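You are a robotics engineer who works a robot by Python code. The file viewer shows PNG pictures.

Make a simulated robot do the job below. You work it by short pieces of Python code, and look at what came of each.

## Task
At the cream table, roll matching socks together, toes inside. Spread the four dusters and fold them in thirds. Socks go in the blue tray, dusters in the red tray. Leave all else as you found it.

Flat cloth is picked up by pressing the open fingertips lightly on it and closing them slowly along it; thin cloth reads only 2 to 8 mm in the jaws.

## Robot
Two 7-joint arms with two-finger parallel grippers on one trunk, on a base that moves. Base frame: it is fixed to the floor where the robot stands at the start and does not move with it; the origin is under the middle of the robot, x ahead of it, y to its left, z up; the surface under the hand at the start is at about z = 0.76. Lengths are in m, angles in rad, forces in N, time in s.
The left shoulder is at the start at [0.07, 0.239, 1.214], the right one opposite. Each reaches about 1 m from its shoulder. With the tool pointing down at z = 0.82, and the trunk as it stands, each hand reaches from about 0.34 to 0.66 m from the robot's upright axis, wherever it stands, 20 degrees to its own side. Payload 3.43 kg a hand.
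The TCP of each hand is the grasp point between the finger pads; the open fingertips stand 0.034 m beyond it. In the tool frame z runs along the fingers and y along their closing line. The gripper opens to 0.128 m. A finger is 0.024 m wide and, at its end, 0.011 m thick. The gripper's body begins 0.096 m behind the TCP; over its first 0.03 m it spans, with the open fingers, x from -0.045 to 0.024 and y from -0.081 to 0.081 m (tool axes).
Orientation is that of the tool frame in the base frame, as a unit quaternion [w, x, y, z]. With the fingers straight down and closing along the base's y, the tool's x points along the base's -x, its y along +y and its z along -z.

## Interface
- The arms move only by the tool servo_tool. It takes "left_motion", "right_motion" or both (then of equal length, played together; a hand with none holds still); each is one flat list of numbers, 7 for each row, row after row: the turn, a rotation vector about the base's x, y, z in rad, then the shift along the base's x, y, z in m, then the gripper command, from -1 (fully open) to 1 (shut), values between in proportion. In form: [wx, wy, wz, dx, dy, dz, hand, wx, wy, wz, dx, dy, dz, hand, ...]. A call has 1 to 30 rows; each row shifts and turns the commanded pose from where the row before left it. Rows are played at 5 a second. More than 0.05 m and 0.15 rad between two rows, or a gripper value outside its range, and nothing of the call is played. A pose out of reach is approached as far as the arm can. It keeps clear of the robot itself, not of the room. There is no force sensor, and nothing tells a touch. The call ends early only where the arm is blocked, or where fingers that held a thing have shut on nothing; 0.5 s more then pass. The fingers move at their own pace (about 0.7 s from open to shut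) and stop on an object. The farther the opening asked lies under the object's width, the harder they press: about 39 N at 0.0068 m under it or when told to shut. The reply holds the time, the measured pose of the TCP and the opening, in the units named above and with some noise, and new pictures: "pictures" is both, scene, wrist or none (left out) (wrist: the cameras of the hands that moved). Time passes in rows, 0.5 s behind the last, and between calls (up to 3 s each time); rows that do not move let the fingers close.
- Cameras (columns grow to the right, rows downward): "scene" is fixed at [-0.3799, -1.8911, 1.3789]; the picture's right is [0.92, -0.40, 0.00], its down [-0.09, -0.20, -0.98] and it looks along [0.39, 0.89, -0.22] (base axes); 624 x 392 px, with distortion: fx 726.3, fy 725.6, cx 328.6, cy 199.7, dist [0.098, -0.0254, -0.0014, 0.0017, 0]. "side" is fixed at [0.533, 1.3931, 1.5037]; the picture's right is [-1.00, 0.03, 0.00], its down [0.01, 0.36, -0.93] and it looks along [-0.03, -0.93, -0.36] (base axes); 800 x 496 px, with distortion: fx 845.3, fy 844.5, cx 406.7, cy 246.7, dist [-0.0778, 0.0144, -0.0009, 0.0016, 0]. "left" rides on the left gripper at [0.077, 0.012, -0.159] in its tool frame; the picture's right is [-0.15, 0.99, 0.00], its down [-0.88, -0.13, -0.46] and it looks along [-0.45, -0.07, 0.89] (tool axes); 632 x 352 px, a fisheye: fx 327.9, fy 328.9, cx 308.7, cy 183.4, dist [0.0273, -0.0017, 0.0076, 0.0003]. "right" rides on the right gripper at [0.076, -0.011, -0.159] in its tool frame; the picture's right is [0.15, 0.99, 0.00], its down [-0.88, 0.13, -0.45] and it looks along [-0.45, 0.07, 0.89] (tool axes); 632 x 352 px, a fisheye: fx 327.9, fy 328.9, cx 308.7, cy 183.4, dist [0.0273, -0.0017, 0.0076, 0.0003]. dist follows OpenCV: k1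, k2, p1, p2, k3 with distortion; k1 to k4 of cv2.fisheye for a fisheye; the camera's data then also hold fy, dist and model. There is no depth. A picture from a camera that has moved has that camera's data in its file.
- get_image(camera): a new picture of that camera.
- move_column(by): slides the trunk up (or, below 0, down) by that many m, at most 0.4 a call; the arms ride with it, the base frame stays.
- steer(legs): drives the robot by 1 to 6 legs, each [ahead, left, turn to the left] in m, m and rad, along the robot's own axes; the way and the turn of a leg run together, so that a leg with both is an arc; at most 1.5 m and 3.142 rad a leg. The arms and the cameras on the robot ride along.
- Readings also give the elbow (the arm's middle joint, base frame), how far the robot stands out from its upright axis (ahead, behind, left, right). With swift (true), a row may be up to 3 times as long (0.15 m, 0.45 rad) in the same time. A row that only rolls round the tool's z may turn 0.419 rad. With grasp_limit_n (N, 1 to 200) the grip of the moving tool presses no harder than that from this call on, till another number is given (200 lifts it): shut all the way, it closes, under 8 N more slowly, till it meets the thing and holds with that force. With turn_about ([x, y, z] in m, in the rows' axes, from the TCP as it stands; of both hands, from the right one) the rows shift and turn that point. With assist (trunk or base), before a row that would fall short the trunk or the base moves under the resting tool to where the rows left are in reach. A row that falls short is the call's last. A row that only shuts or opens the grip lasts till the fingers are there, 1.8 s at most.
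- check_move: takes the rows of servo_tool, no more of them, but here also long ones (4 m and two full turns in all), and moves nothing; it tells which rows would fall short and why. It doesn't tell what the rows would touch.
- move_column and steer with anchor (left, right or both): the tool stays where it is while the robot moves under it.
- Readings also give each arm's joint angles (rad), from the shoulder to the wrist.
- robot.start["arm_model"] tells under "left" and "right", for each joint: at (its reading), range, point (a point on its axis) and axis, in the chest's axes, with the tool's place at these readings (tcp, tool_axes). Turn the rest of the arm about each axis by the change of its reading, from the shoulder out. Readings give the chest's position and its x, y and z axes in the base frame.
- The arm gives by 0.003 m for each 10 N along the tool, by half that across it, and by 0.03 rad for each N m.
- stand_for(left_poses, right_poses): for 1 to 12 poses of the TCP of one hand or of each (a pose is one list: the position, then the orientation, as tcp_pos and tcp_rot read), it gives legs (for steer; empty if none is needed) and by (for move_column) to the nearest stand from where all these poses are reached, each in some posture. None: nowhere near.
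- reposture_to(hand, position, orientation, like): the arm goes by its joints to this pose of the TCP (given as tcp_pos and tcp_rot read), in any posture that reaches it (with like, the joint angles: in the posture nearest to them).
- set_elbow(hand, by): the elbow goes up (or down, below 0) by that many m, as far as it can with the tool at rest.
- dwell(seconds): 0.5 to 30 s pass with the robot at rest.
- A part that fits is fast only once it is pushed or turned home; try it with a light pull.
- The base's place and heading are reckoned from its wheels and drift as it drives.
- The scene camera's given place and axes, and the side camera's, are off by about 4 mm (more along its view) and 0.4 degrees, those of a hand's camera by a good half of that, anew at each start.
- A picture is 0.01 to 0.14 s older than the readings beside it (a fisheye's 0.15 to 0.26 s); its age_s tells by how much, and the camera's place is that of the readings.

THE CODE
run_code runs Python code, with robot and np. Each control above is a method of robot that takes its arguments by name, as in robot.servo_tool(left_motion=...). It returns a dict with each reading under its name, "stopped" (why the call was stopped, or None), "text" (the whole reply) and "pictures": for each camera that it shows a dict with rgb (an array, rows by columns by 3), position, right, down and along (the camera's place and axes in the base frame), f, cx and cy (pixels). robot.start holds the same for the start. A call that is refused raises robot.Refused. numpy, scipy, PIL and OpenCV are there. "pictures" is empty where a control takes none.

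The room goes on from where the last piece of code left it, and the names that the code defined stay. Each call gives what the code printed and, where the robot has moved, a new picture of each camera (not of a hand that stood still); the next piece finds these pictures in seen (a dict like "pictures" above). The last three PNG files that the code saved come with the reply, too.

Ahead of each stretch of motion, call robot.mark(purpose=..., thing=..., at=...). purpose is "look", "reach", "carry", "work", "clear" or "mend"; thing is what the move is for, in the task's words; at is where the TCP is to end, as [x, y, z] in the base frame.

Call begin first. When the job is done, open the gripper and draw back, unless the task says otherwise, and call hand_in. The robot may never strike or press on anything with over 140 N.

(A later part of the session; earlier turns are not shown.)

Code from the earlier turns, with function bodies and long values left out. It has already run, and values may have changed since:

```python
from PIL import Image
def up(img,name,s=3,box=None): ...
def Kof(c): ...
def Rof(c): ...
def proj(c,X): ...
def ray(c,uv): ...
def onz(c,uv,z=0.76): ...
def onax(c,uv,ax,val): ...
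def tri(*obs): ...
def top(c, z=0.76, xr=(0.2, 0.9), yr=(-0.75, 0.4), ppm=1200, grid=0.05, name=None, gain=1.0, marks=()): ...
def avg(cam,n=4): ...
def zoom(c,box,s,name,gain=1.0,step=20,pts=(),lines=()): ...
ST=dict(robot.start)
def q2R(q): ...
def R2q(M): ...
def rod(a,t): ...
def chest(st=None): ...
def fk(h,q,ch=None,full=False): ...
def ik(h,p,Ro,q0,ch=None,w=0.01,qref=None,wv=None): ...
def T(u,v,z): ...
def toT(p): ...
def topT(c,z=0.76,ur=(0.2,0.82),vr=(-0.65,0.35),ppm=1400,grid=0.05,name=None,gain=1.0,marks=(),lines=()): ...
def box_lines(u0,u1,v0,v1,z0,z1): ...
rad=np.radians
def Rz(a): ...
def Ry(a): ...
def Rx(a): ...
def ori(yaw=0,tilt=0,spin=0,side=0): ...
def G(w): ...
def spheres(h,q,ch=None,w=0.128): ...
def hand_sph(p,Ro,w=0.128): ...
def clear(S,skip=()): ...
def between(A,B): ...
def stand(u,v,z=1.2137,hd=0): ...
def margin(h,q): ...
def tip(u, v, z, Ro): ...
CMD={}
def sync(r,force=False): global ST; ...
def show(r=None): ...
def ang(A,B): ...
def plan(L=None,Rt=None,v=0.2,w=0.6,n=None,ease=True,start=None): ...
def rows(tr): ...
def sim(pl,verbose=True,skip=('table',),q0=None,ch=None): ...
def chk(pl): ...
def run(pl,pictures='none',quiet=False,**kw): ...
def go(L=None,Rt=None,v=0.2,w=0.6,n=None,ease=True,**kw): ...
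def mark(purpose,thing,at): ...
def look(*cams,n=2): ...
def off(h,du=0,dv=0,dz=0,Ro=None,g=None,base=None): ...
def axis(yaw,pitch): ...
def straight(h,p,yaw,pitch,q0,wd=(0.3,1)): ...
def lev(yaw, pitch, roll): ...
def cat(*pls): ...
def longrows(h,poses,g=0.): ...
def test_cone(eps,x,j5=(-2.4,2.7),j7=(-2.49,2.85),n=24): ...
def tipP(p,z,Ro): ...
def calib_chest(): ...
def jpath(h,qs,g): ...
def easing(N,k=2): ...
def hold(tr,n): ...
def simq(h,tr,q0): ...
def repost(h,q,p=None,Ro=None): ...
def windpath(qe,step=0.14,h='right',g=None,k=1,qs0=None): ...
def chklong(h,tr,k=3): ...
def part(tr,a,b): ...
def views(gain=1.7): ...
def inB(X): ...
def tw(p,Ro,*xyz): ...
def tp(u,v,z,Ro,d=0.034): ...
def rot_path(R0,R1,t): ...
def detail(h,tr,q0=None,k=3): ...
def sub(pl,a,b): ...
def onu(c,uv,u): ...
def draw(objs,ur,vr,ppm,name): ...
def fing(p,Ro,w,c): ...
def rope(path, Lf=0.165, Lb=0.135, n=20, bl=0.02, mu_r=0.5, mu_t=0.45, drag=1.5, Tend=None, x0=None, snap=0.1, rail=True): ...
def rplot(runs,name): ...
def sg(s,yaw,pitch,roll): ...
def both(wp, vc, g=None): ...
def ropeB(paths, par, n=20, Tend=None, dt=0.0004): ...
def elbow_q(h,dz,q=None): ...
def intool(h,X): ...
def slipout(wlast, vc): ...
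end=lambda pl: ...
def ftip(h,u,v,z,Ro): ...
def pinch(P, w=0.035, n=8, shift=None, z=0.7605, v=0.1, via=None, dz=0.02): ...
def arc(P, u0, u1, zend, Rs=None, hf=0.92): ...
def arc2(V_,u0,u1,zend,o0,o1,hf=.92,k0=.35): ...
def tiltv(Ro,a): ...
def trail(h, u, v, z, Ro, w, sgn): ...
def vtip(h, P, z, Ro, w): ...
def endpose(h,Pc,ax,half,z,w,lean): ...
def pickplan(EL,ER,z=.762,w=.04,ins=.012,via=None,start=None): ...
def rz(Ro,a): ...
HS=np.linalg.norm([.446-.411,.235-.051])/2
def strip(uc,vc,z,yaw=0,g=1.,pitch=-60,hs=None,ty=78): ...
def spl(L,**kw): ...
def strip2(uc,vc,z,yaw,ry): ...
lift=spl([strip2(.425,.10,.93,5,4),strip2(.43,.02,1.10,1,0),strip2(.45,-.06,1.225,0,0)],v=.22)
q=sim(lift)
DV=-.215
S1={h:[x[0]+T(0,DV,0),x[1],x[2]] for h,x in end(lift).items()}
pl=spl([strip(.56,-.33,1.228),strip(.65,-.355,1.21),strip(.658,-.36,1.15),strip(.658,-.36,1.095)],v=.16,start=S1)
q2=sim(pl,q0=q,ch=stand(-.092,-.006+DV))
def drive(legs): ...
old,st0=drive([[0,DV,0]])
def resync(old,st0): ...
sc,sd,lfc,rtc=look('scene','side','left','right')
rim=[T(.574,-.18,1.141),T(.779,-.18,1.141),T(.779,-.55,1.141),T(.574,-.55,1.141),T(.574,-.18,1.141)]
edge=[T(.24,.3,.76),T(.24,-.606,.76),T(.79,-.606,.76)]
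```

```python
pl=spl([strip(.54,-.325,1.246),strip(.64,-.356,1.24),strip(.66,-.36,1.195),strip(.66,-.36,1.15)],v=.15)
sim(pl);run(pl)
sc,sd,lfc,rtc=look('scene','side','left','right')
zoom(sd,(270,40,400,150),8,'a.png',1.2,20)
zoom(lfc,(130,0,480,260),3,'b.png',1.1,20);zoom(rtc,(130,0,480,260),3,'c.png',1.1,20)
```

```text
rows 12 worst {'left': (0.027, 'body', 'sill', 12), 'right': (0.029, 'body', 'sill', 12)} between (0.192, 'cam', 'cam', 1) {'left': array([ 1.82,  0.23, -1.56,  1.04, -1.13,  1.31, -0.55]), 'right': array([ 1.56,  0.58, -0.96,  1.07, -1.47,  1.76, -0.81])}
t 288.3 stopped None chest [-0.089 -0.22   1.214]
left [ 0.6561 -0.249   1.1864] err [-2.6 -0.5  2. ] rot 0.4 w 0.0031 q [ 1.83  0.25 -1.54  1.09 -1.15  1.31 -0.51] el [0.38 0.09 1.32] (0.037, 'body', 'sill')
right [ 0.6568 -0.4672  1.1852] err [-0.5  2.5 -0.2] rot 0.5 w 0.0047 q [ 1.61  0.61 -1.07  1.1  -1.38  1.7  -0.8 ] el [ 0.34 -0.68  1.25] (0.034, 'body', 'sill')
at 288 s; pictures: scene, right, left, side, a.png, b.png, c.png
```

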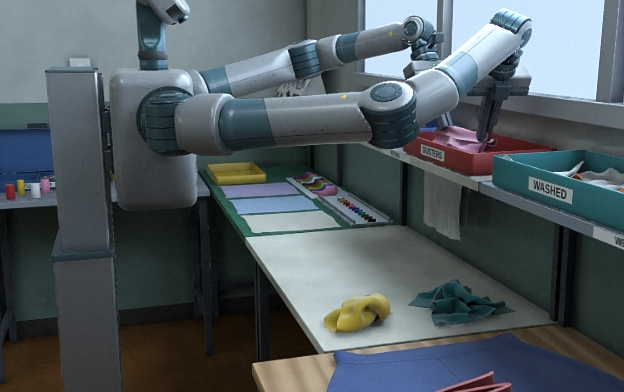

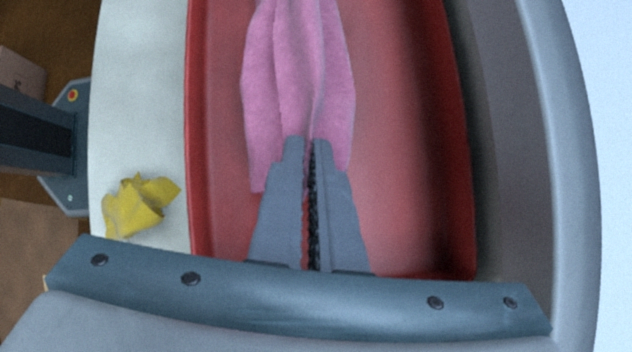

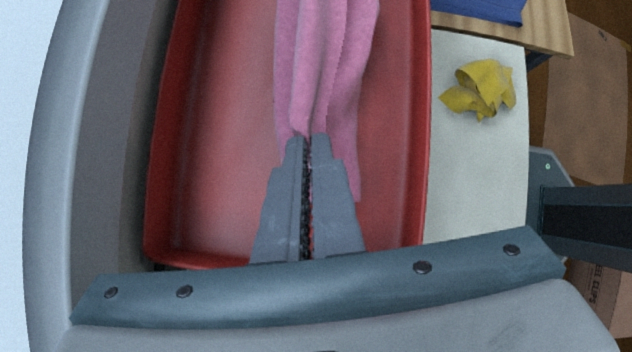

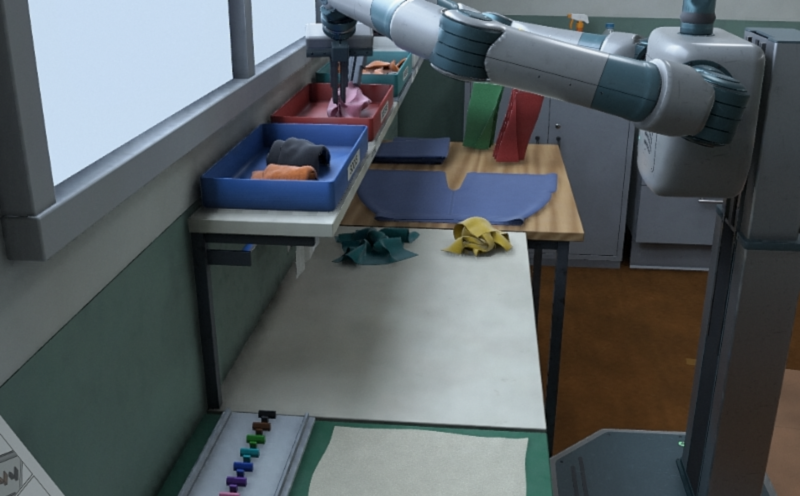

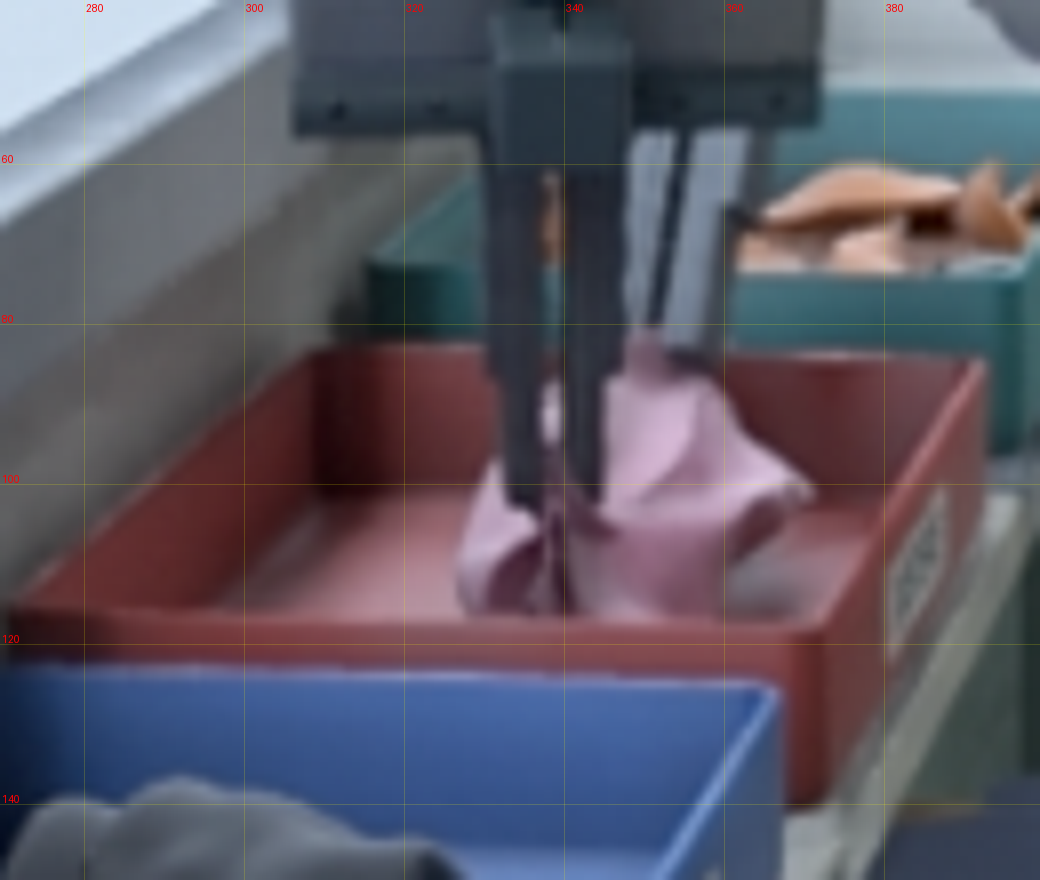

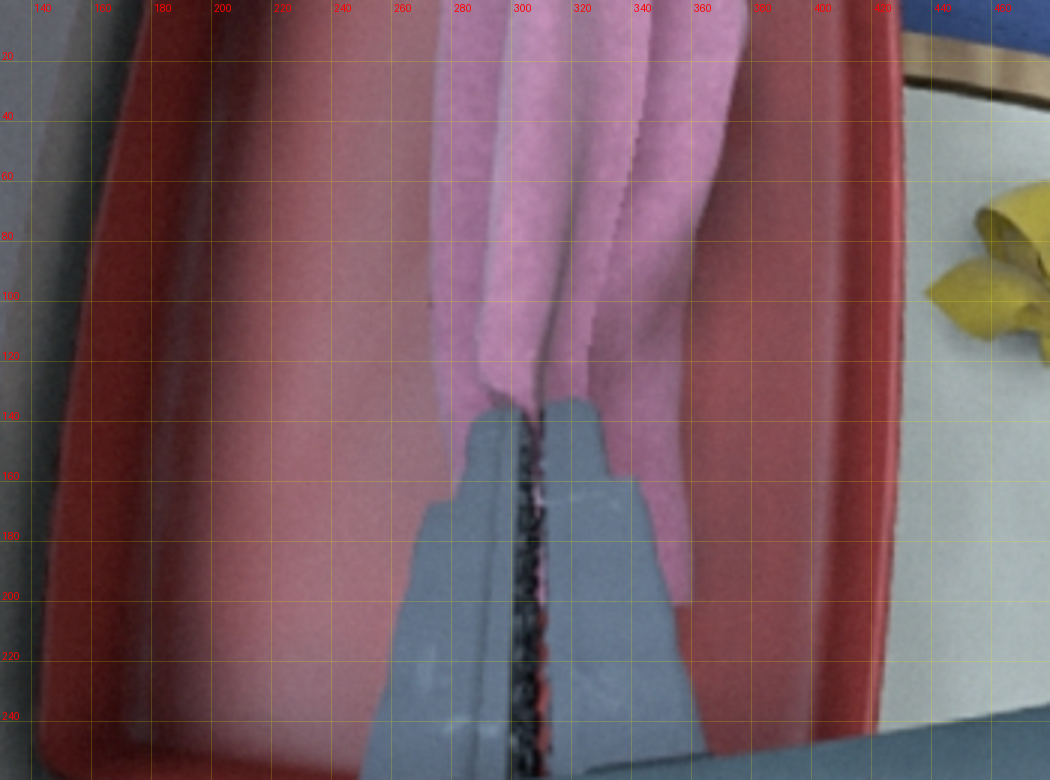

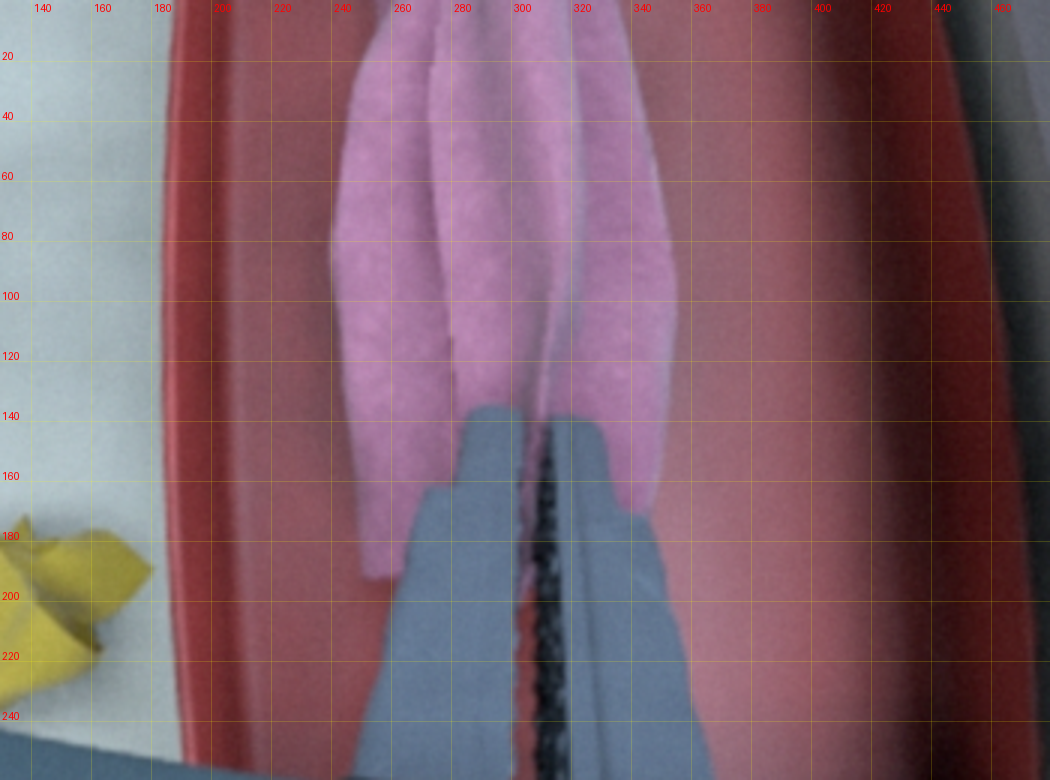

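```python
pl=spl([strip(.66,-.36,1.096,hs=HS-.0005)],v=.05)
run(pl)
sc,sd,lfc,rtc=look('scene','side','left','right')
zoom(lfc,(130,0,480,260),3,'b.png',1.1,20);zoom(rtc,(130,0,480,260),3,'c.png',1.1,20)
```

```text
t 290.0 stopped None chest [-0.091 -0.22   1.214]
left [ 0.6552 -0.2489  1.1351] err [-3.4  0.1  4.7] rot 0.4 w 0.0031 q [ 1.77  0.28 -1.58  1.15 -1.18  1.22 -0.5 ] el [0.39 0.11 1.3 ] (0.029, 'body', 'sill')
right [ 0.6558 -0.4667  1.1346] err [-1.5  2.6  3.2] rot 0.7 w 0.0047 q [ 1.52  0.64 -1.08  1.16 -1.4   1.63 -0.81] el [ 0.33 -0.69  1.21] (0.028, 'body', 'sill')
at 290 s; pictures: scene, right, left, side, b.png, c.png
```

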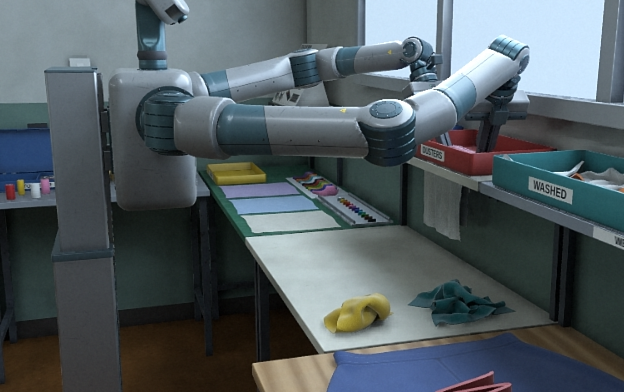

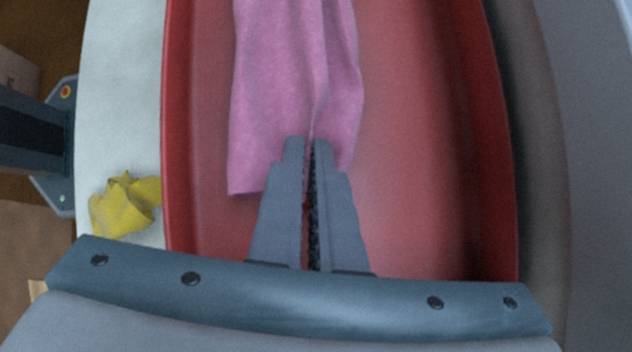

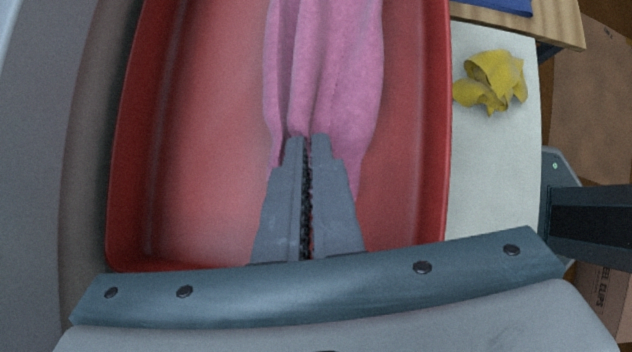

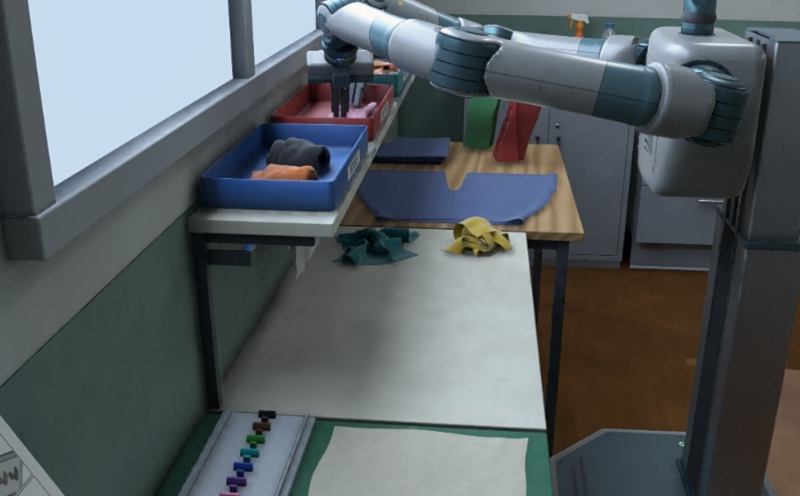

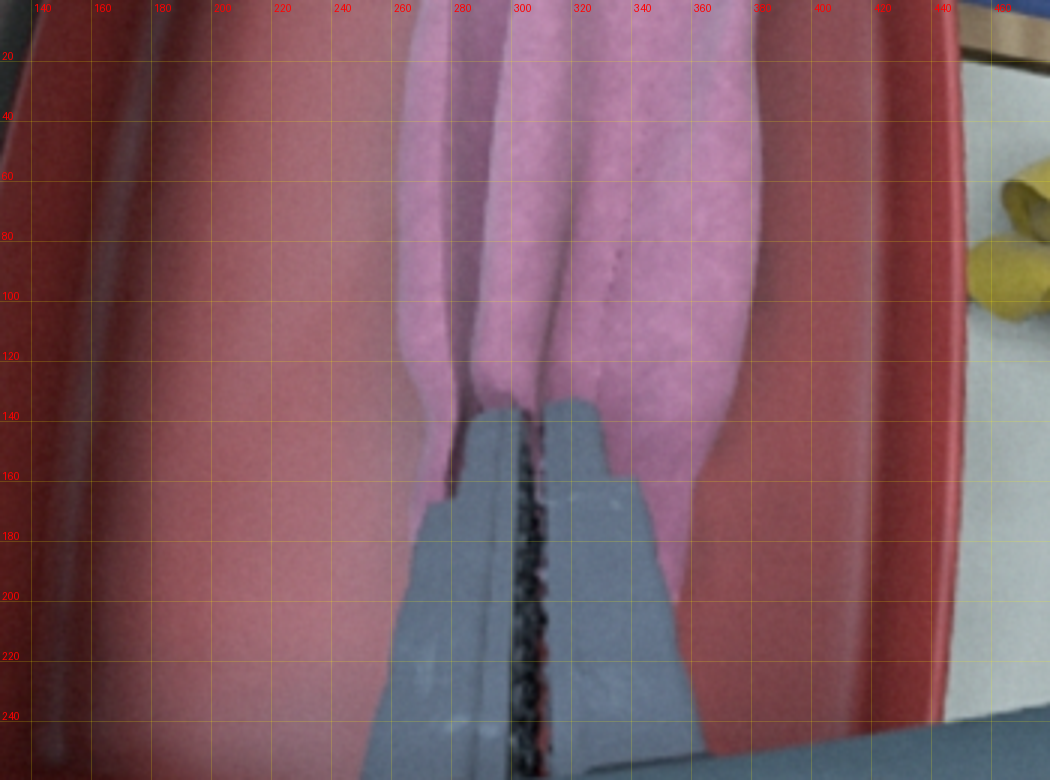

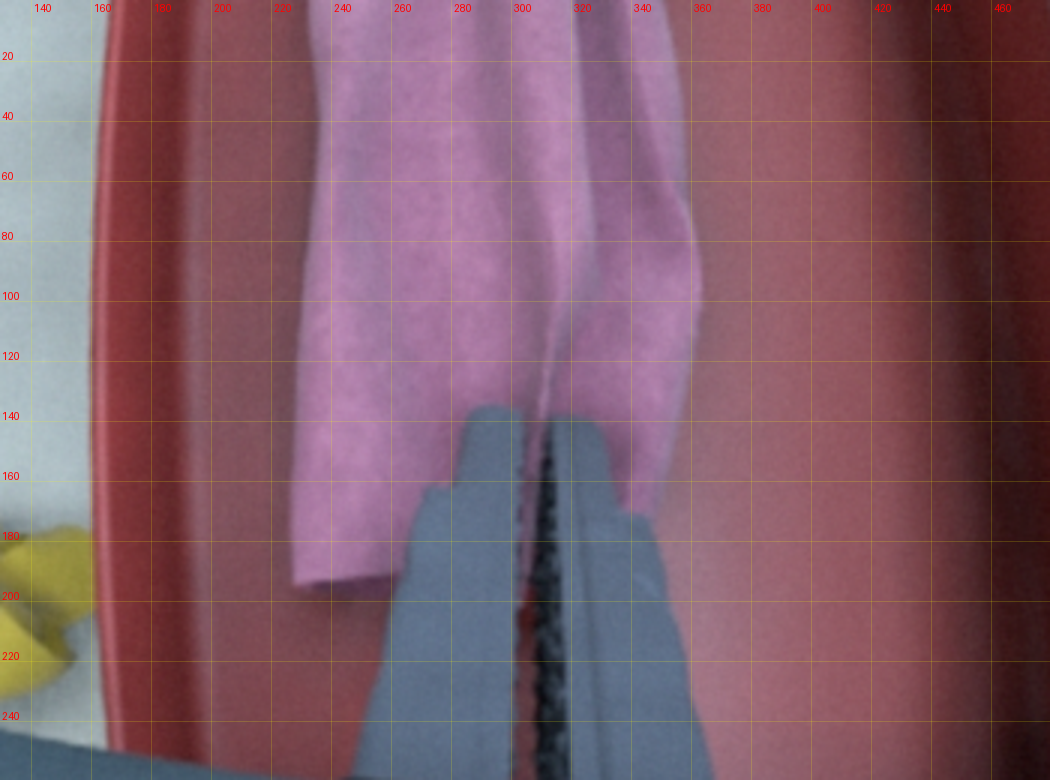

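```python
mark('work','pink duster: smooth it flat in the red tray',CMD['left'][0])
pl=spl([strip(.66,-.36,1.097,hs=HS-.0005,g=G(.05))],n=7,ease=False)
run(pl)
sc,sd,lfc,rtc=look('scene','side','left','right')
zoom(lfc,(130,0,480,260),3,'b.png',1.1,20);zoom(rtc,(130,0,480,260),3,'c.png',1.1,20)
```

```text
t 292.8 stopped None chest [-0.091 -0.22   1.214]
left [ 0.656  -0.2488  1.1343] err [-2.6  0.2  2.9] rot 0.1 w 0.0502 q [ 1.77  0.28 -1.58  1.14 -1.17  1.23 -0.51] el [0.39 0.1  1.3 ] (0.025, 'finger', 'rF')
right [ 0.656  -0.4676  1.1339] err [-1.2  1.6  1.5] rot 0.8 w 0.0499 q [ 1.52  0.64 -1.07  1.17 -1.4   1.62 -0.82] el [ 0.33 -0.69  1.21] (0.025, 'finger', 'rF')
at 293 s; pictures: scene, right, left, side, b.png, c.png
```

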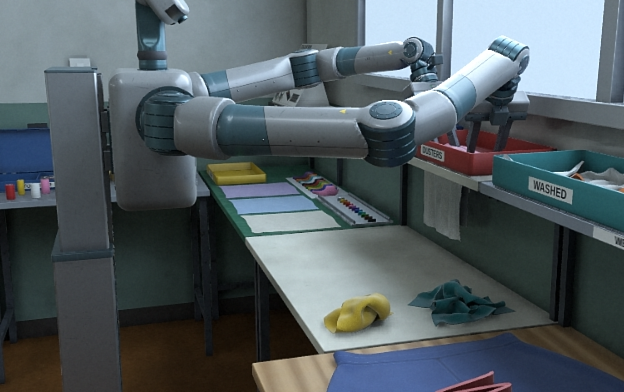

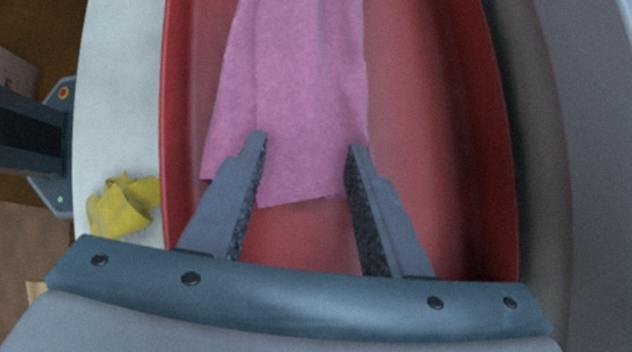

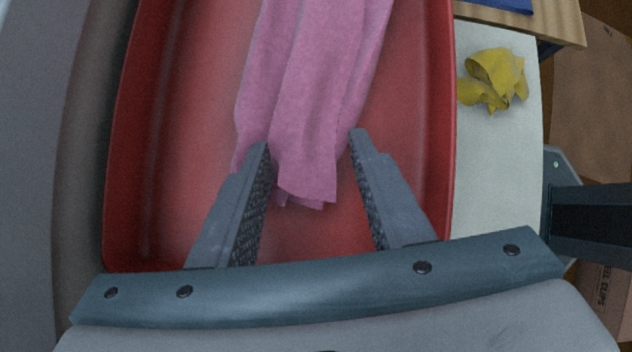

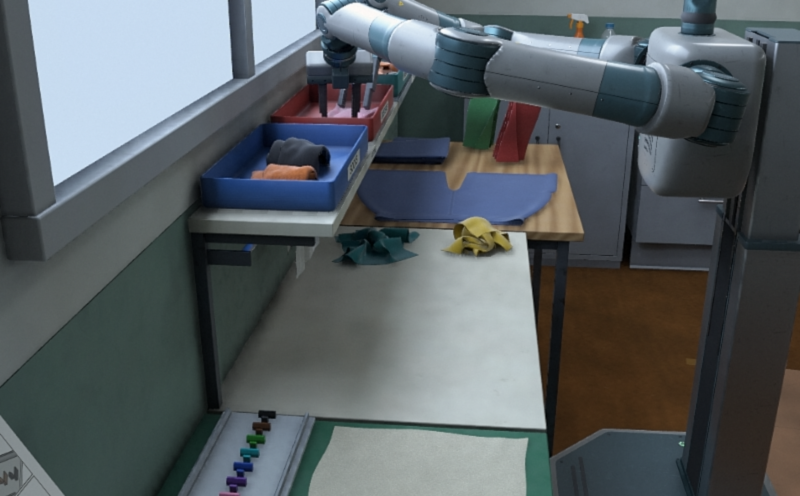

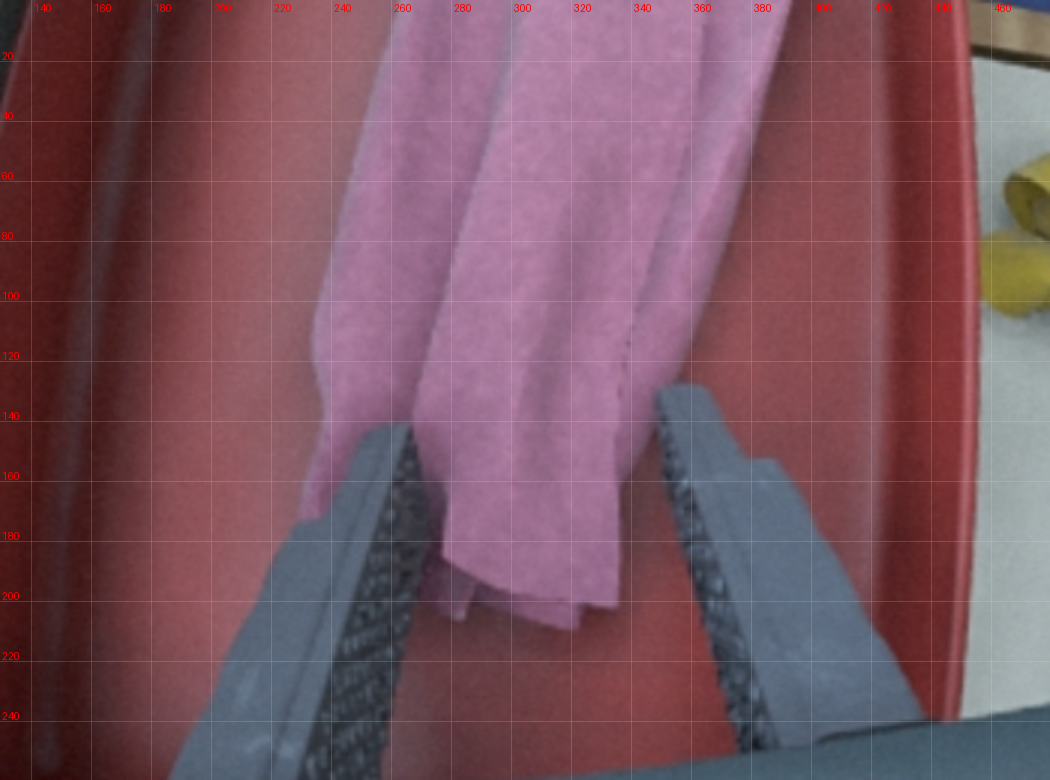

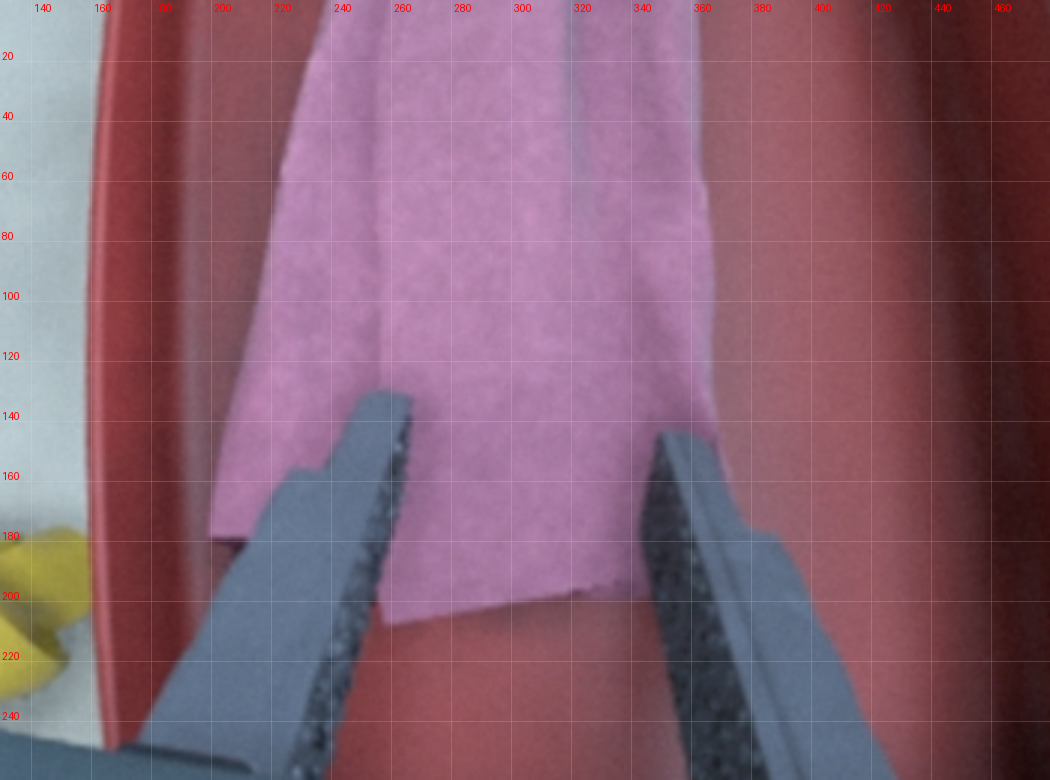

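```python
lfc,rtc=look('left','right',n=6)
topT(lfc,1.102,(.57,.78),(-.42,-.19),4200,.02,'b.png');topT(rtc,1.102,(.57,.78),(-.52,-.29),4200,.02,'c.png')
im=np.asarray(lfc['rgb'],float)[80:240,200:390];g=im[...,0]*.3+im[...,1]*.35+im[...,2]*.35;g=np.clip((g-50)/(170-50),0,1)*255
Image.fromarray(g.astype(np.uint8)).resize((190*6,160*6),Image.BICUBIC).save('a.png')
```

```text
at 293 s; pictures: b.png, c.png, a.png
```

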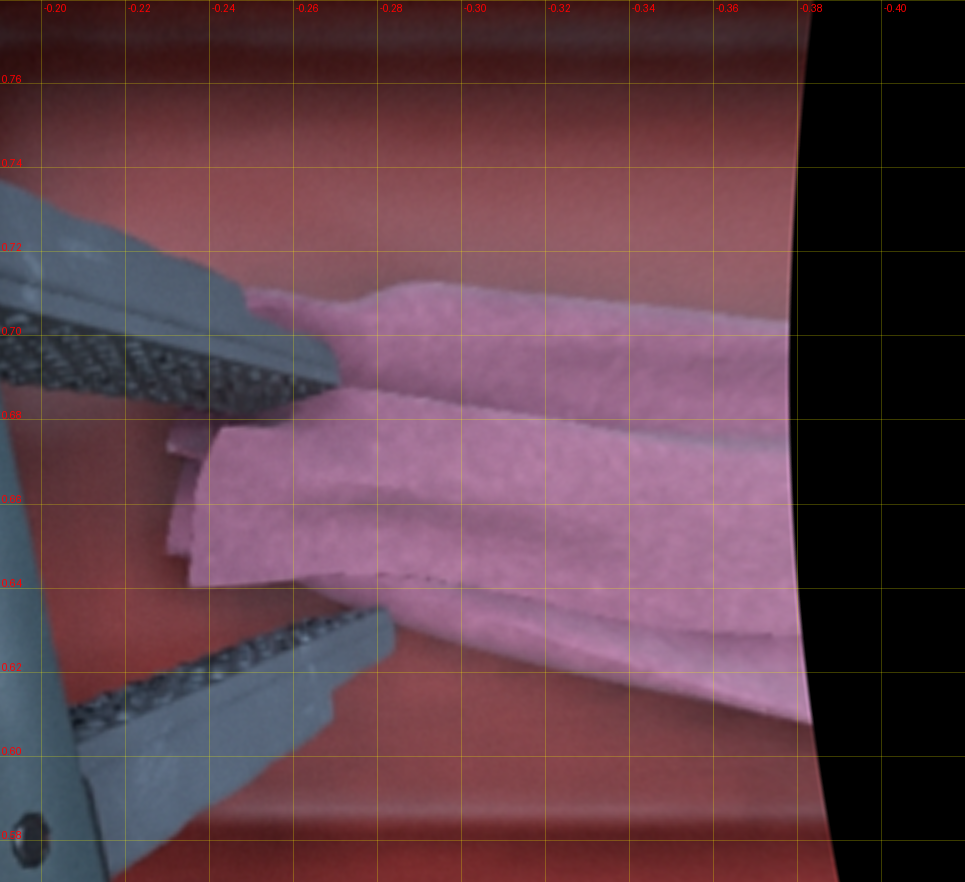

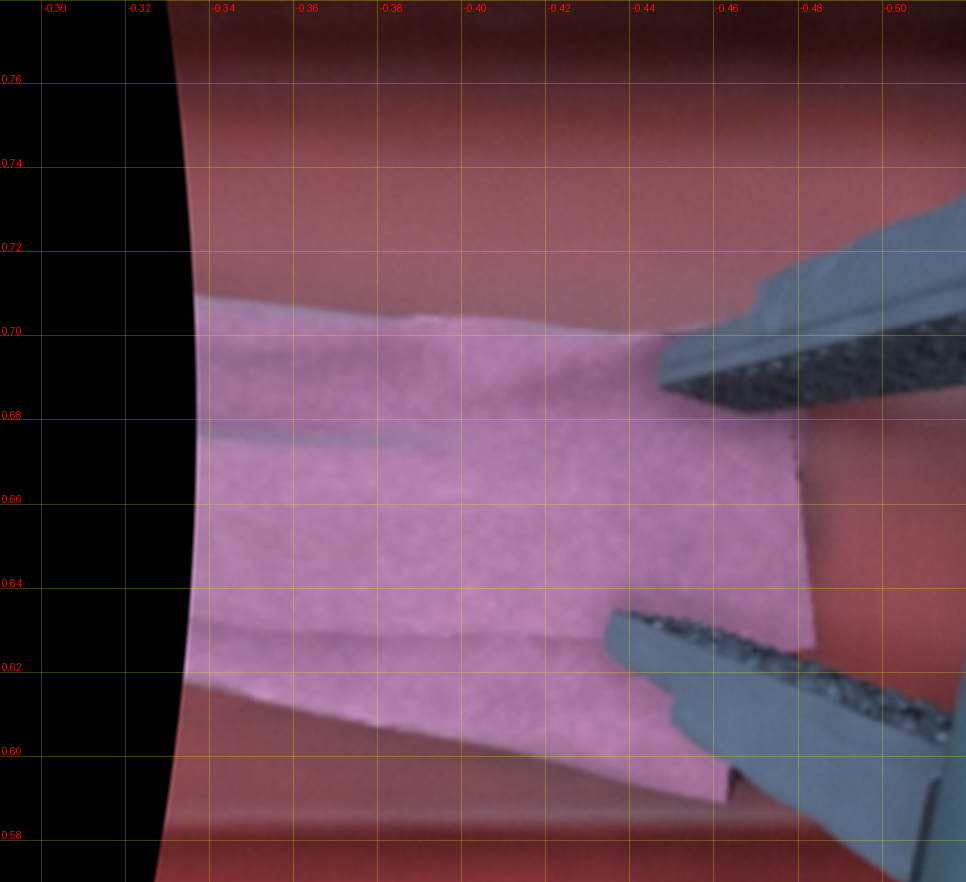

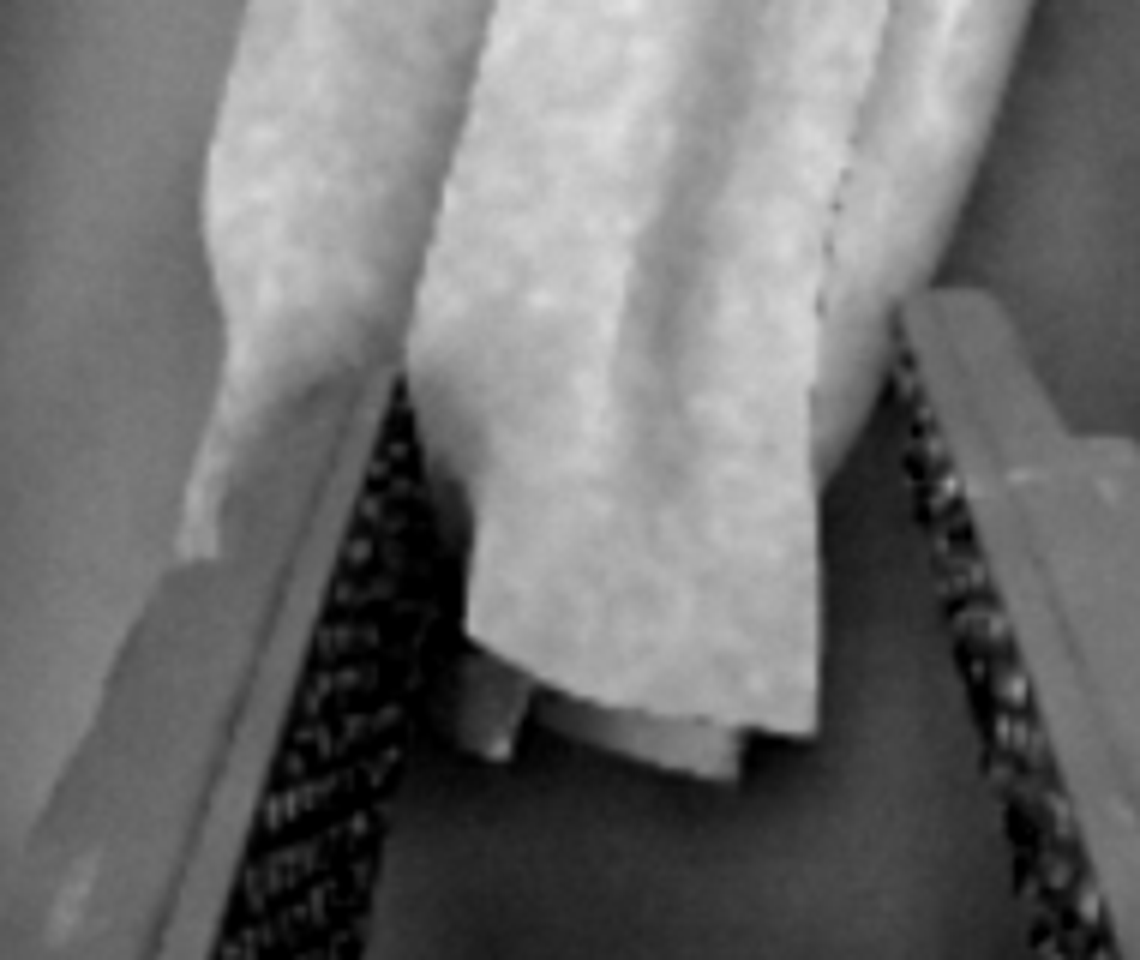

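```python
RLk=sg(1,75,-36,0);RRm=sg(-1,88,-52,0)
pl=plan([off('left',dz=.018),(tp(.668,-.235,1.155,sg(1,77,-50,0)),sg(1,77,-50,0),G(.06)),(tp(.675,-.18,1.178,RLk),RLk,G(.075))],
        [off('right',dz=.018),(ftip('right',.648,-.41,1.135,sg(-1,82,-57,0)),sg(-1,82,-57,0),G(.03)),(ftip('right',.638,-.335,1.135,RRm),RRm,1.)],v=.12)
sim(pl)
mark('mend','pink duster: see the pleat at its left end',pl['left'][0][-1]);run(pl)
sd,=look('side');lfc,rtc=look('left','right',n=6)
zoom(lfc,(220,60,400,200),6,'b.png',1.1,20);zoom(rtc,(160,0,460,220),3.5,'c.png',1.1,20)
topT(lfc,1.102,(.57,.78),(-.5,-.19),3600,.02,'a.png')
```

```text
rows 7 worst {'left': (0.02, 'body', 'sill', 1), 'right': (0.022, 'body', 'sill', 1)} between (0.171, 'finger', 'finger', 7) {'left': array([ 1.65,  0.57, -1.37,  1.28, -1.03,  1.04, -0.67]), 'right': array([ 1.52,  0.51, -1.03,  1.17, -1.31,  1.6 , -0.81])}
t 294.8 stopped None chest [-0.09  -0.219  1.214]
left [ 0.6653 -0.1528  1.1996] err [-2.6  0.6  1.6] rot 0.3 w 0.0733 q [ 1.66  0.58 -1.36  1.32 -1.05  1.04 -0.63] el [0.35 0.23 1.25] (0.033, 'finger', 'sill')
right [ 0.6378 -0.3526  1.1685] err [-0.3  2.8 -0.7] rot 0.5 w 0.0 q [ 1.52  0.51 -1.02  1.2  -1.31  1.6  -0.8 ] el [ 0.36 -0.65  1.21] (0.035, 'body', 'sill')
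at 295 s; pictures: scene, right, left, side, b.png, c.png, a.png
```

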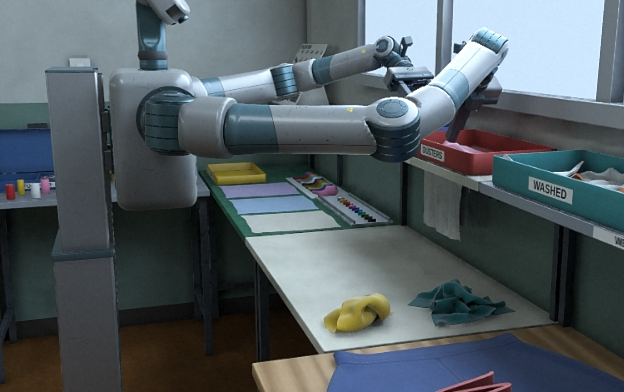

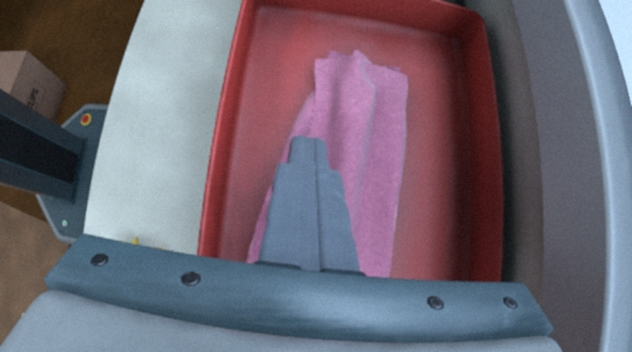

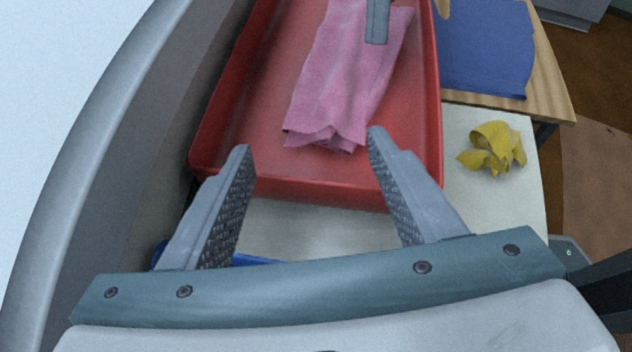

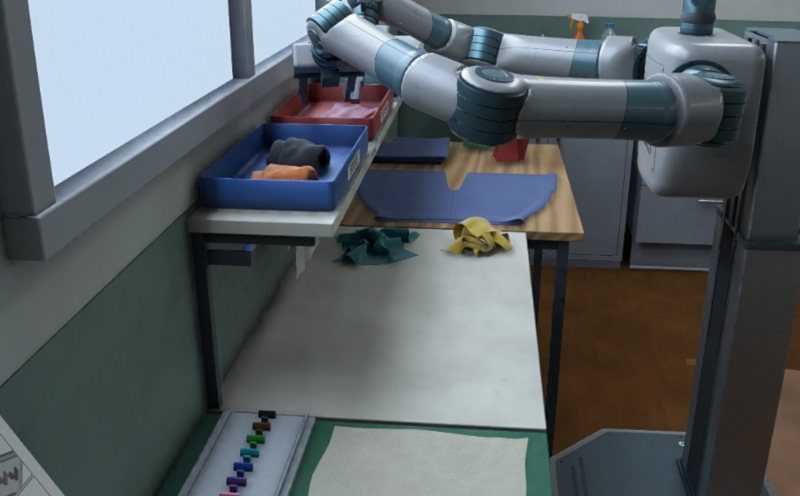

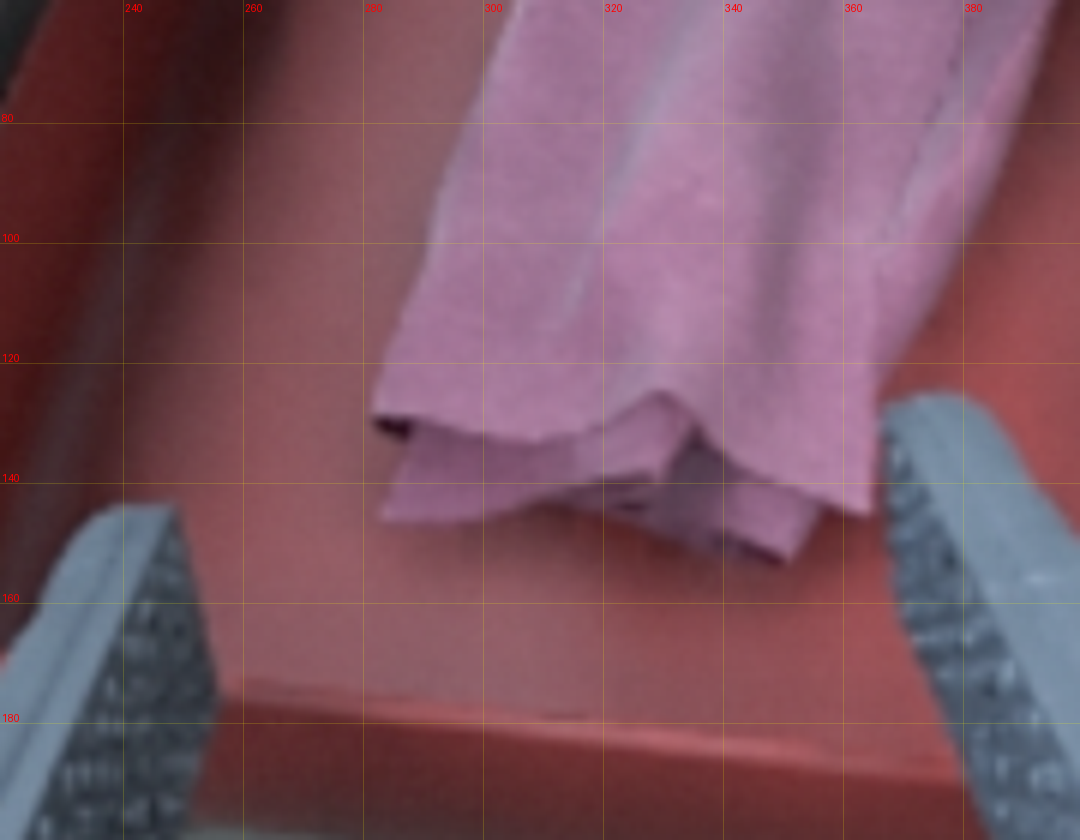

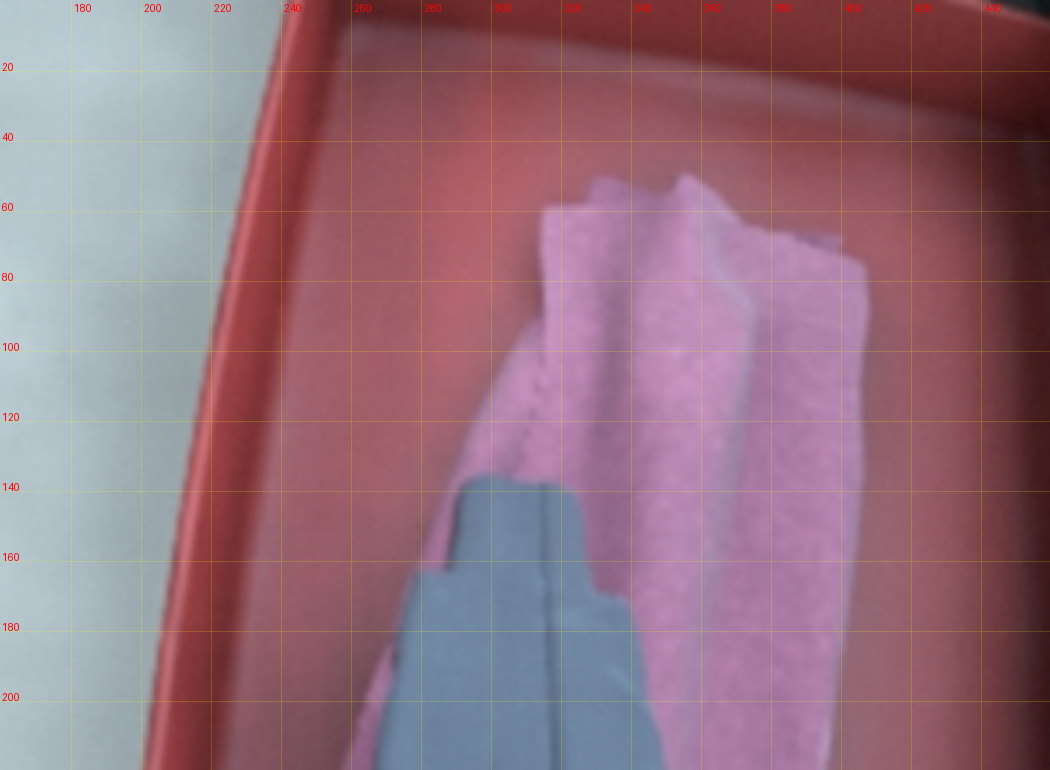

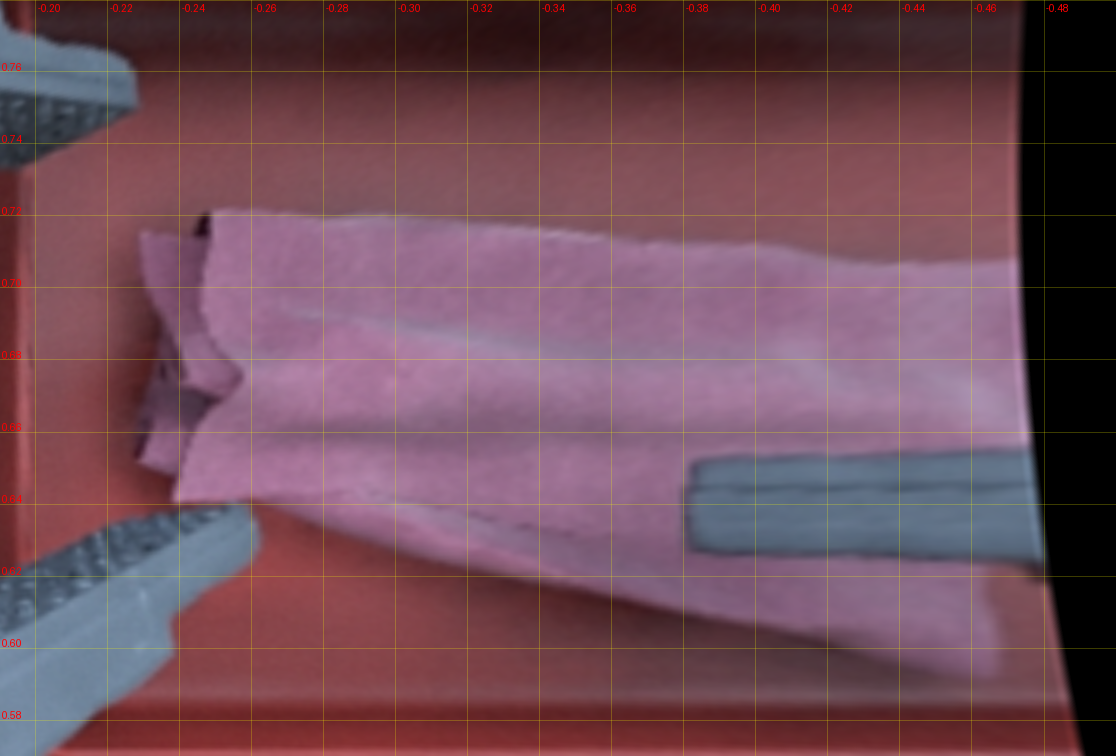

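```python
for nm,a_,b_ in[('near fold end',(351,153),(329,50.5)),('hem corner',(364.5,145),(315,58.5)),('inner far corner',(283,146),(399.5,67.5)),('far fold',(281.5,129),(406,75)),('ridge',(329.5,124.5),(355,49))]:
    X,e=tri((lfc,a_),(rtc,b_));print(nm,toT(X).round(4),e)
for uv in[(351,153),(356,144),(343,140),(335,149),(335,138)]: print(uv,toT(onz(lfc,uv,1.099)).round(4),toT(onz(lfc,uv,1.103)).round(4))
RLd=sg(1,88,-62,0);RRn=sg(-1,58,-50,0)
for h,p,Ro in(('left',ftip('left',.65,-.245,1.096,RLd),RLd),('right',ftip('right',.708,-.262,1.097,RRn),RRn)):
    print(h,'contact',toT(p+Ro@[-.012,0,.034]).round(4),toT(p+Ro@[-.012,.011,.034]).round(4),toT(p+Ro@[-.012,-.011,.034]).round(4))
```

```text
near fold end [ 0.6513 -0.2276  1.1032] [0.0004, 0.0004]
hem corner [ 0.64   -0.2376  1.1031] [0.0004, 0.0004]
inner far corner [ 0.716  -0.2306  1.0993] [0.0003, 0.0003]
far fold [ 0.7184 -0.2433  1.1088] [0.0004, 0.0004]
ridge [ 0.67   -0.2391  1.1275] [0.0013, 0.0013]
(351, 153) [ 0.652  -0.2302  1.099 ] [ 0.6517 -0.2278  1.103 ]
(356, 144) [ 0.6485 -0.2404  1.099 ] [ 0.6483 -0.2379  1.103 ]
(343, 140) [ 0.6611 -0.2435  1.099 ] [ 0.6606 -0.2408  1.103 ]
(335, 149) [ 0.6671 -0.2328  1.099 ] [ 0.6666 -0.2303  1.103 ]
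(335, 138) [ 0.6688 -0.2449  1.099 ] [ 0.6683 -0.2422  1.103 ]
left contact [ 0.6518 -0.2331  1.095 ] [ 0.6408 -0.2335  1.095 ] [ 0.6628 -0.2327  1.095 ]
right contact [ 0.7039 -0.2693  1.097 ] [ 0.7133 -0.2751  1.097 ] [ 0.6946 -0.2635  1.097 ]
at 295 s; pictures: none, as the robot has not moved
```

```python
a=plan([(ftip('left',.658,-.232,1.15,sg(1,84,-54,0)),sg(1,84,-54,0),1.),(ftip('left',.653,-.2445,1.115,RLd),RLd,1.)],
       [(ftip('right',.69,-.285,1.135,sg(-1,66,-50,0)),sg(-1,66,-50,0),1.),(ftip('right',.708,-.264,1.122,RRn),RRn,1.)],v=.1)
b=plan([(ftip('left',.653,-.2445,1.0945,RLd),RLd,1.)],[(ftip('right',.708,-.264,1.096,RRn),RRn,1.)],n=4,start=end(a))
c=plan([(ftip('left',.616,-.2455,1.0945,RLd),RLd,1.)],None,n=6,start=end(b))
sim(cat(a,b))
mark('mend','pink duster: draw the pleat out of its left end',b['left'][0][-1]);run(cat(a,b))
lfc,rtc=look('left','right',n=4)
zoom(lfc,(200,60,400,230),5,'b.png',1.1,20);zoom(rtc,(160,30,400,230),4.5,'c.png',1.1,20)
```

```text
rows 11 worst {'left': (0.013, 'body', 'sill', 7), 'right': (0.016, 'body', 'sill', 6)} between (0.034, 'finger', 'finger', 7) {'left': array([ 1.74,  0.26, -1.53,  1.03, -1.14,  1.36, -0.76]), 'right': array([ 1.48,  0.44, -1.12,  1.3 , -1.63,  1.26, -0.21])}
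t 297.6 stopped None chest [-0.09  -0.219  1.214]
left [ 0.6514 -0.2265  1.1317] err [-3.3  0.8  2.5] rot 0.6 w 0.0 q [ 1.75  0.28 -1.55  1.08 -1.13  1.34 -0.72] el [0.39 0.11 1.29] (0.019, 'finger', 'rL')
right [ 0.6958 -0.2794  1.1323] err [-1.4  2.6  2.5] rot 0.7 w 0.0 q [ 1.49  0.45 -1.13  1.33 -1.63  1.25 -0.19] el [ 0.37 -0.62  1.2 ] (0.023, 'body', 'sill')
at 298 s; pictures: scene, right, left, side, b.png, c.png
```

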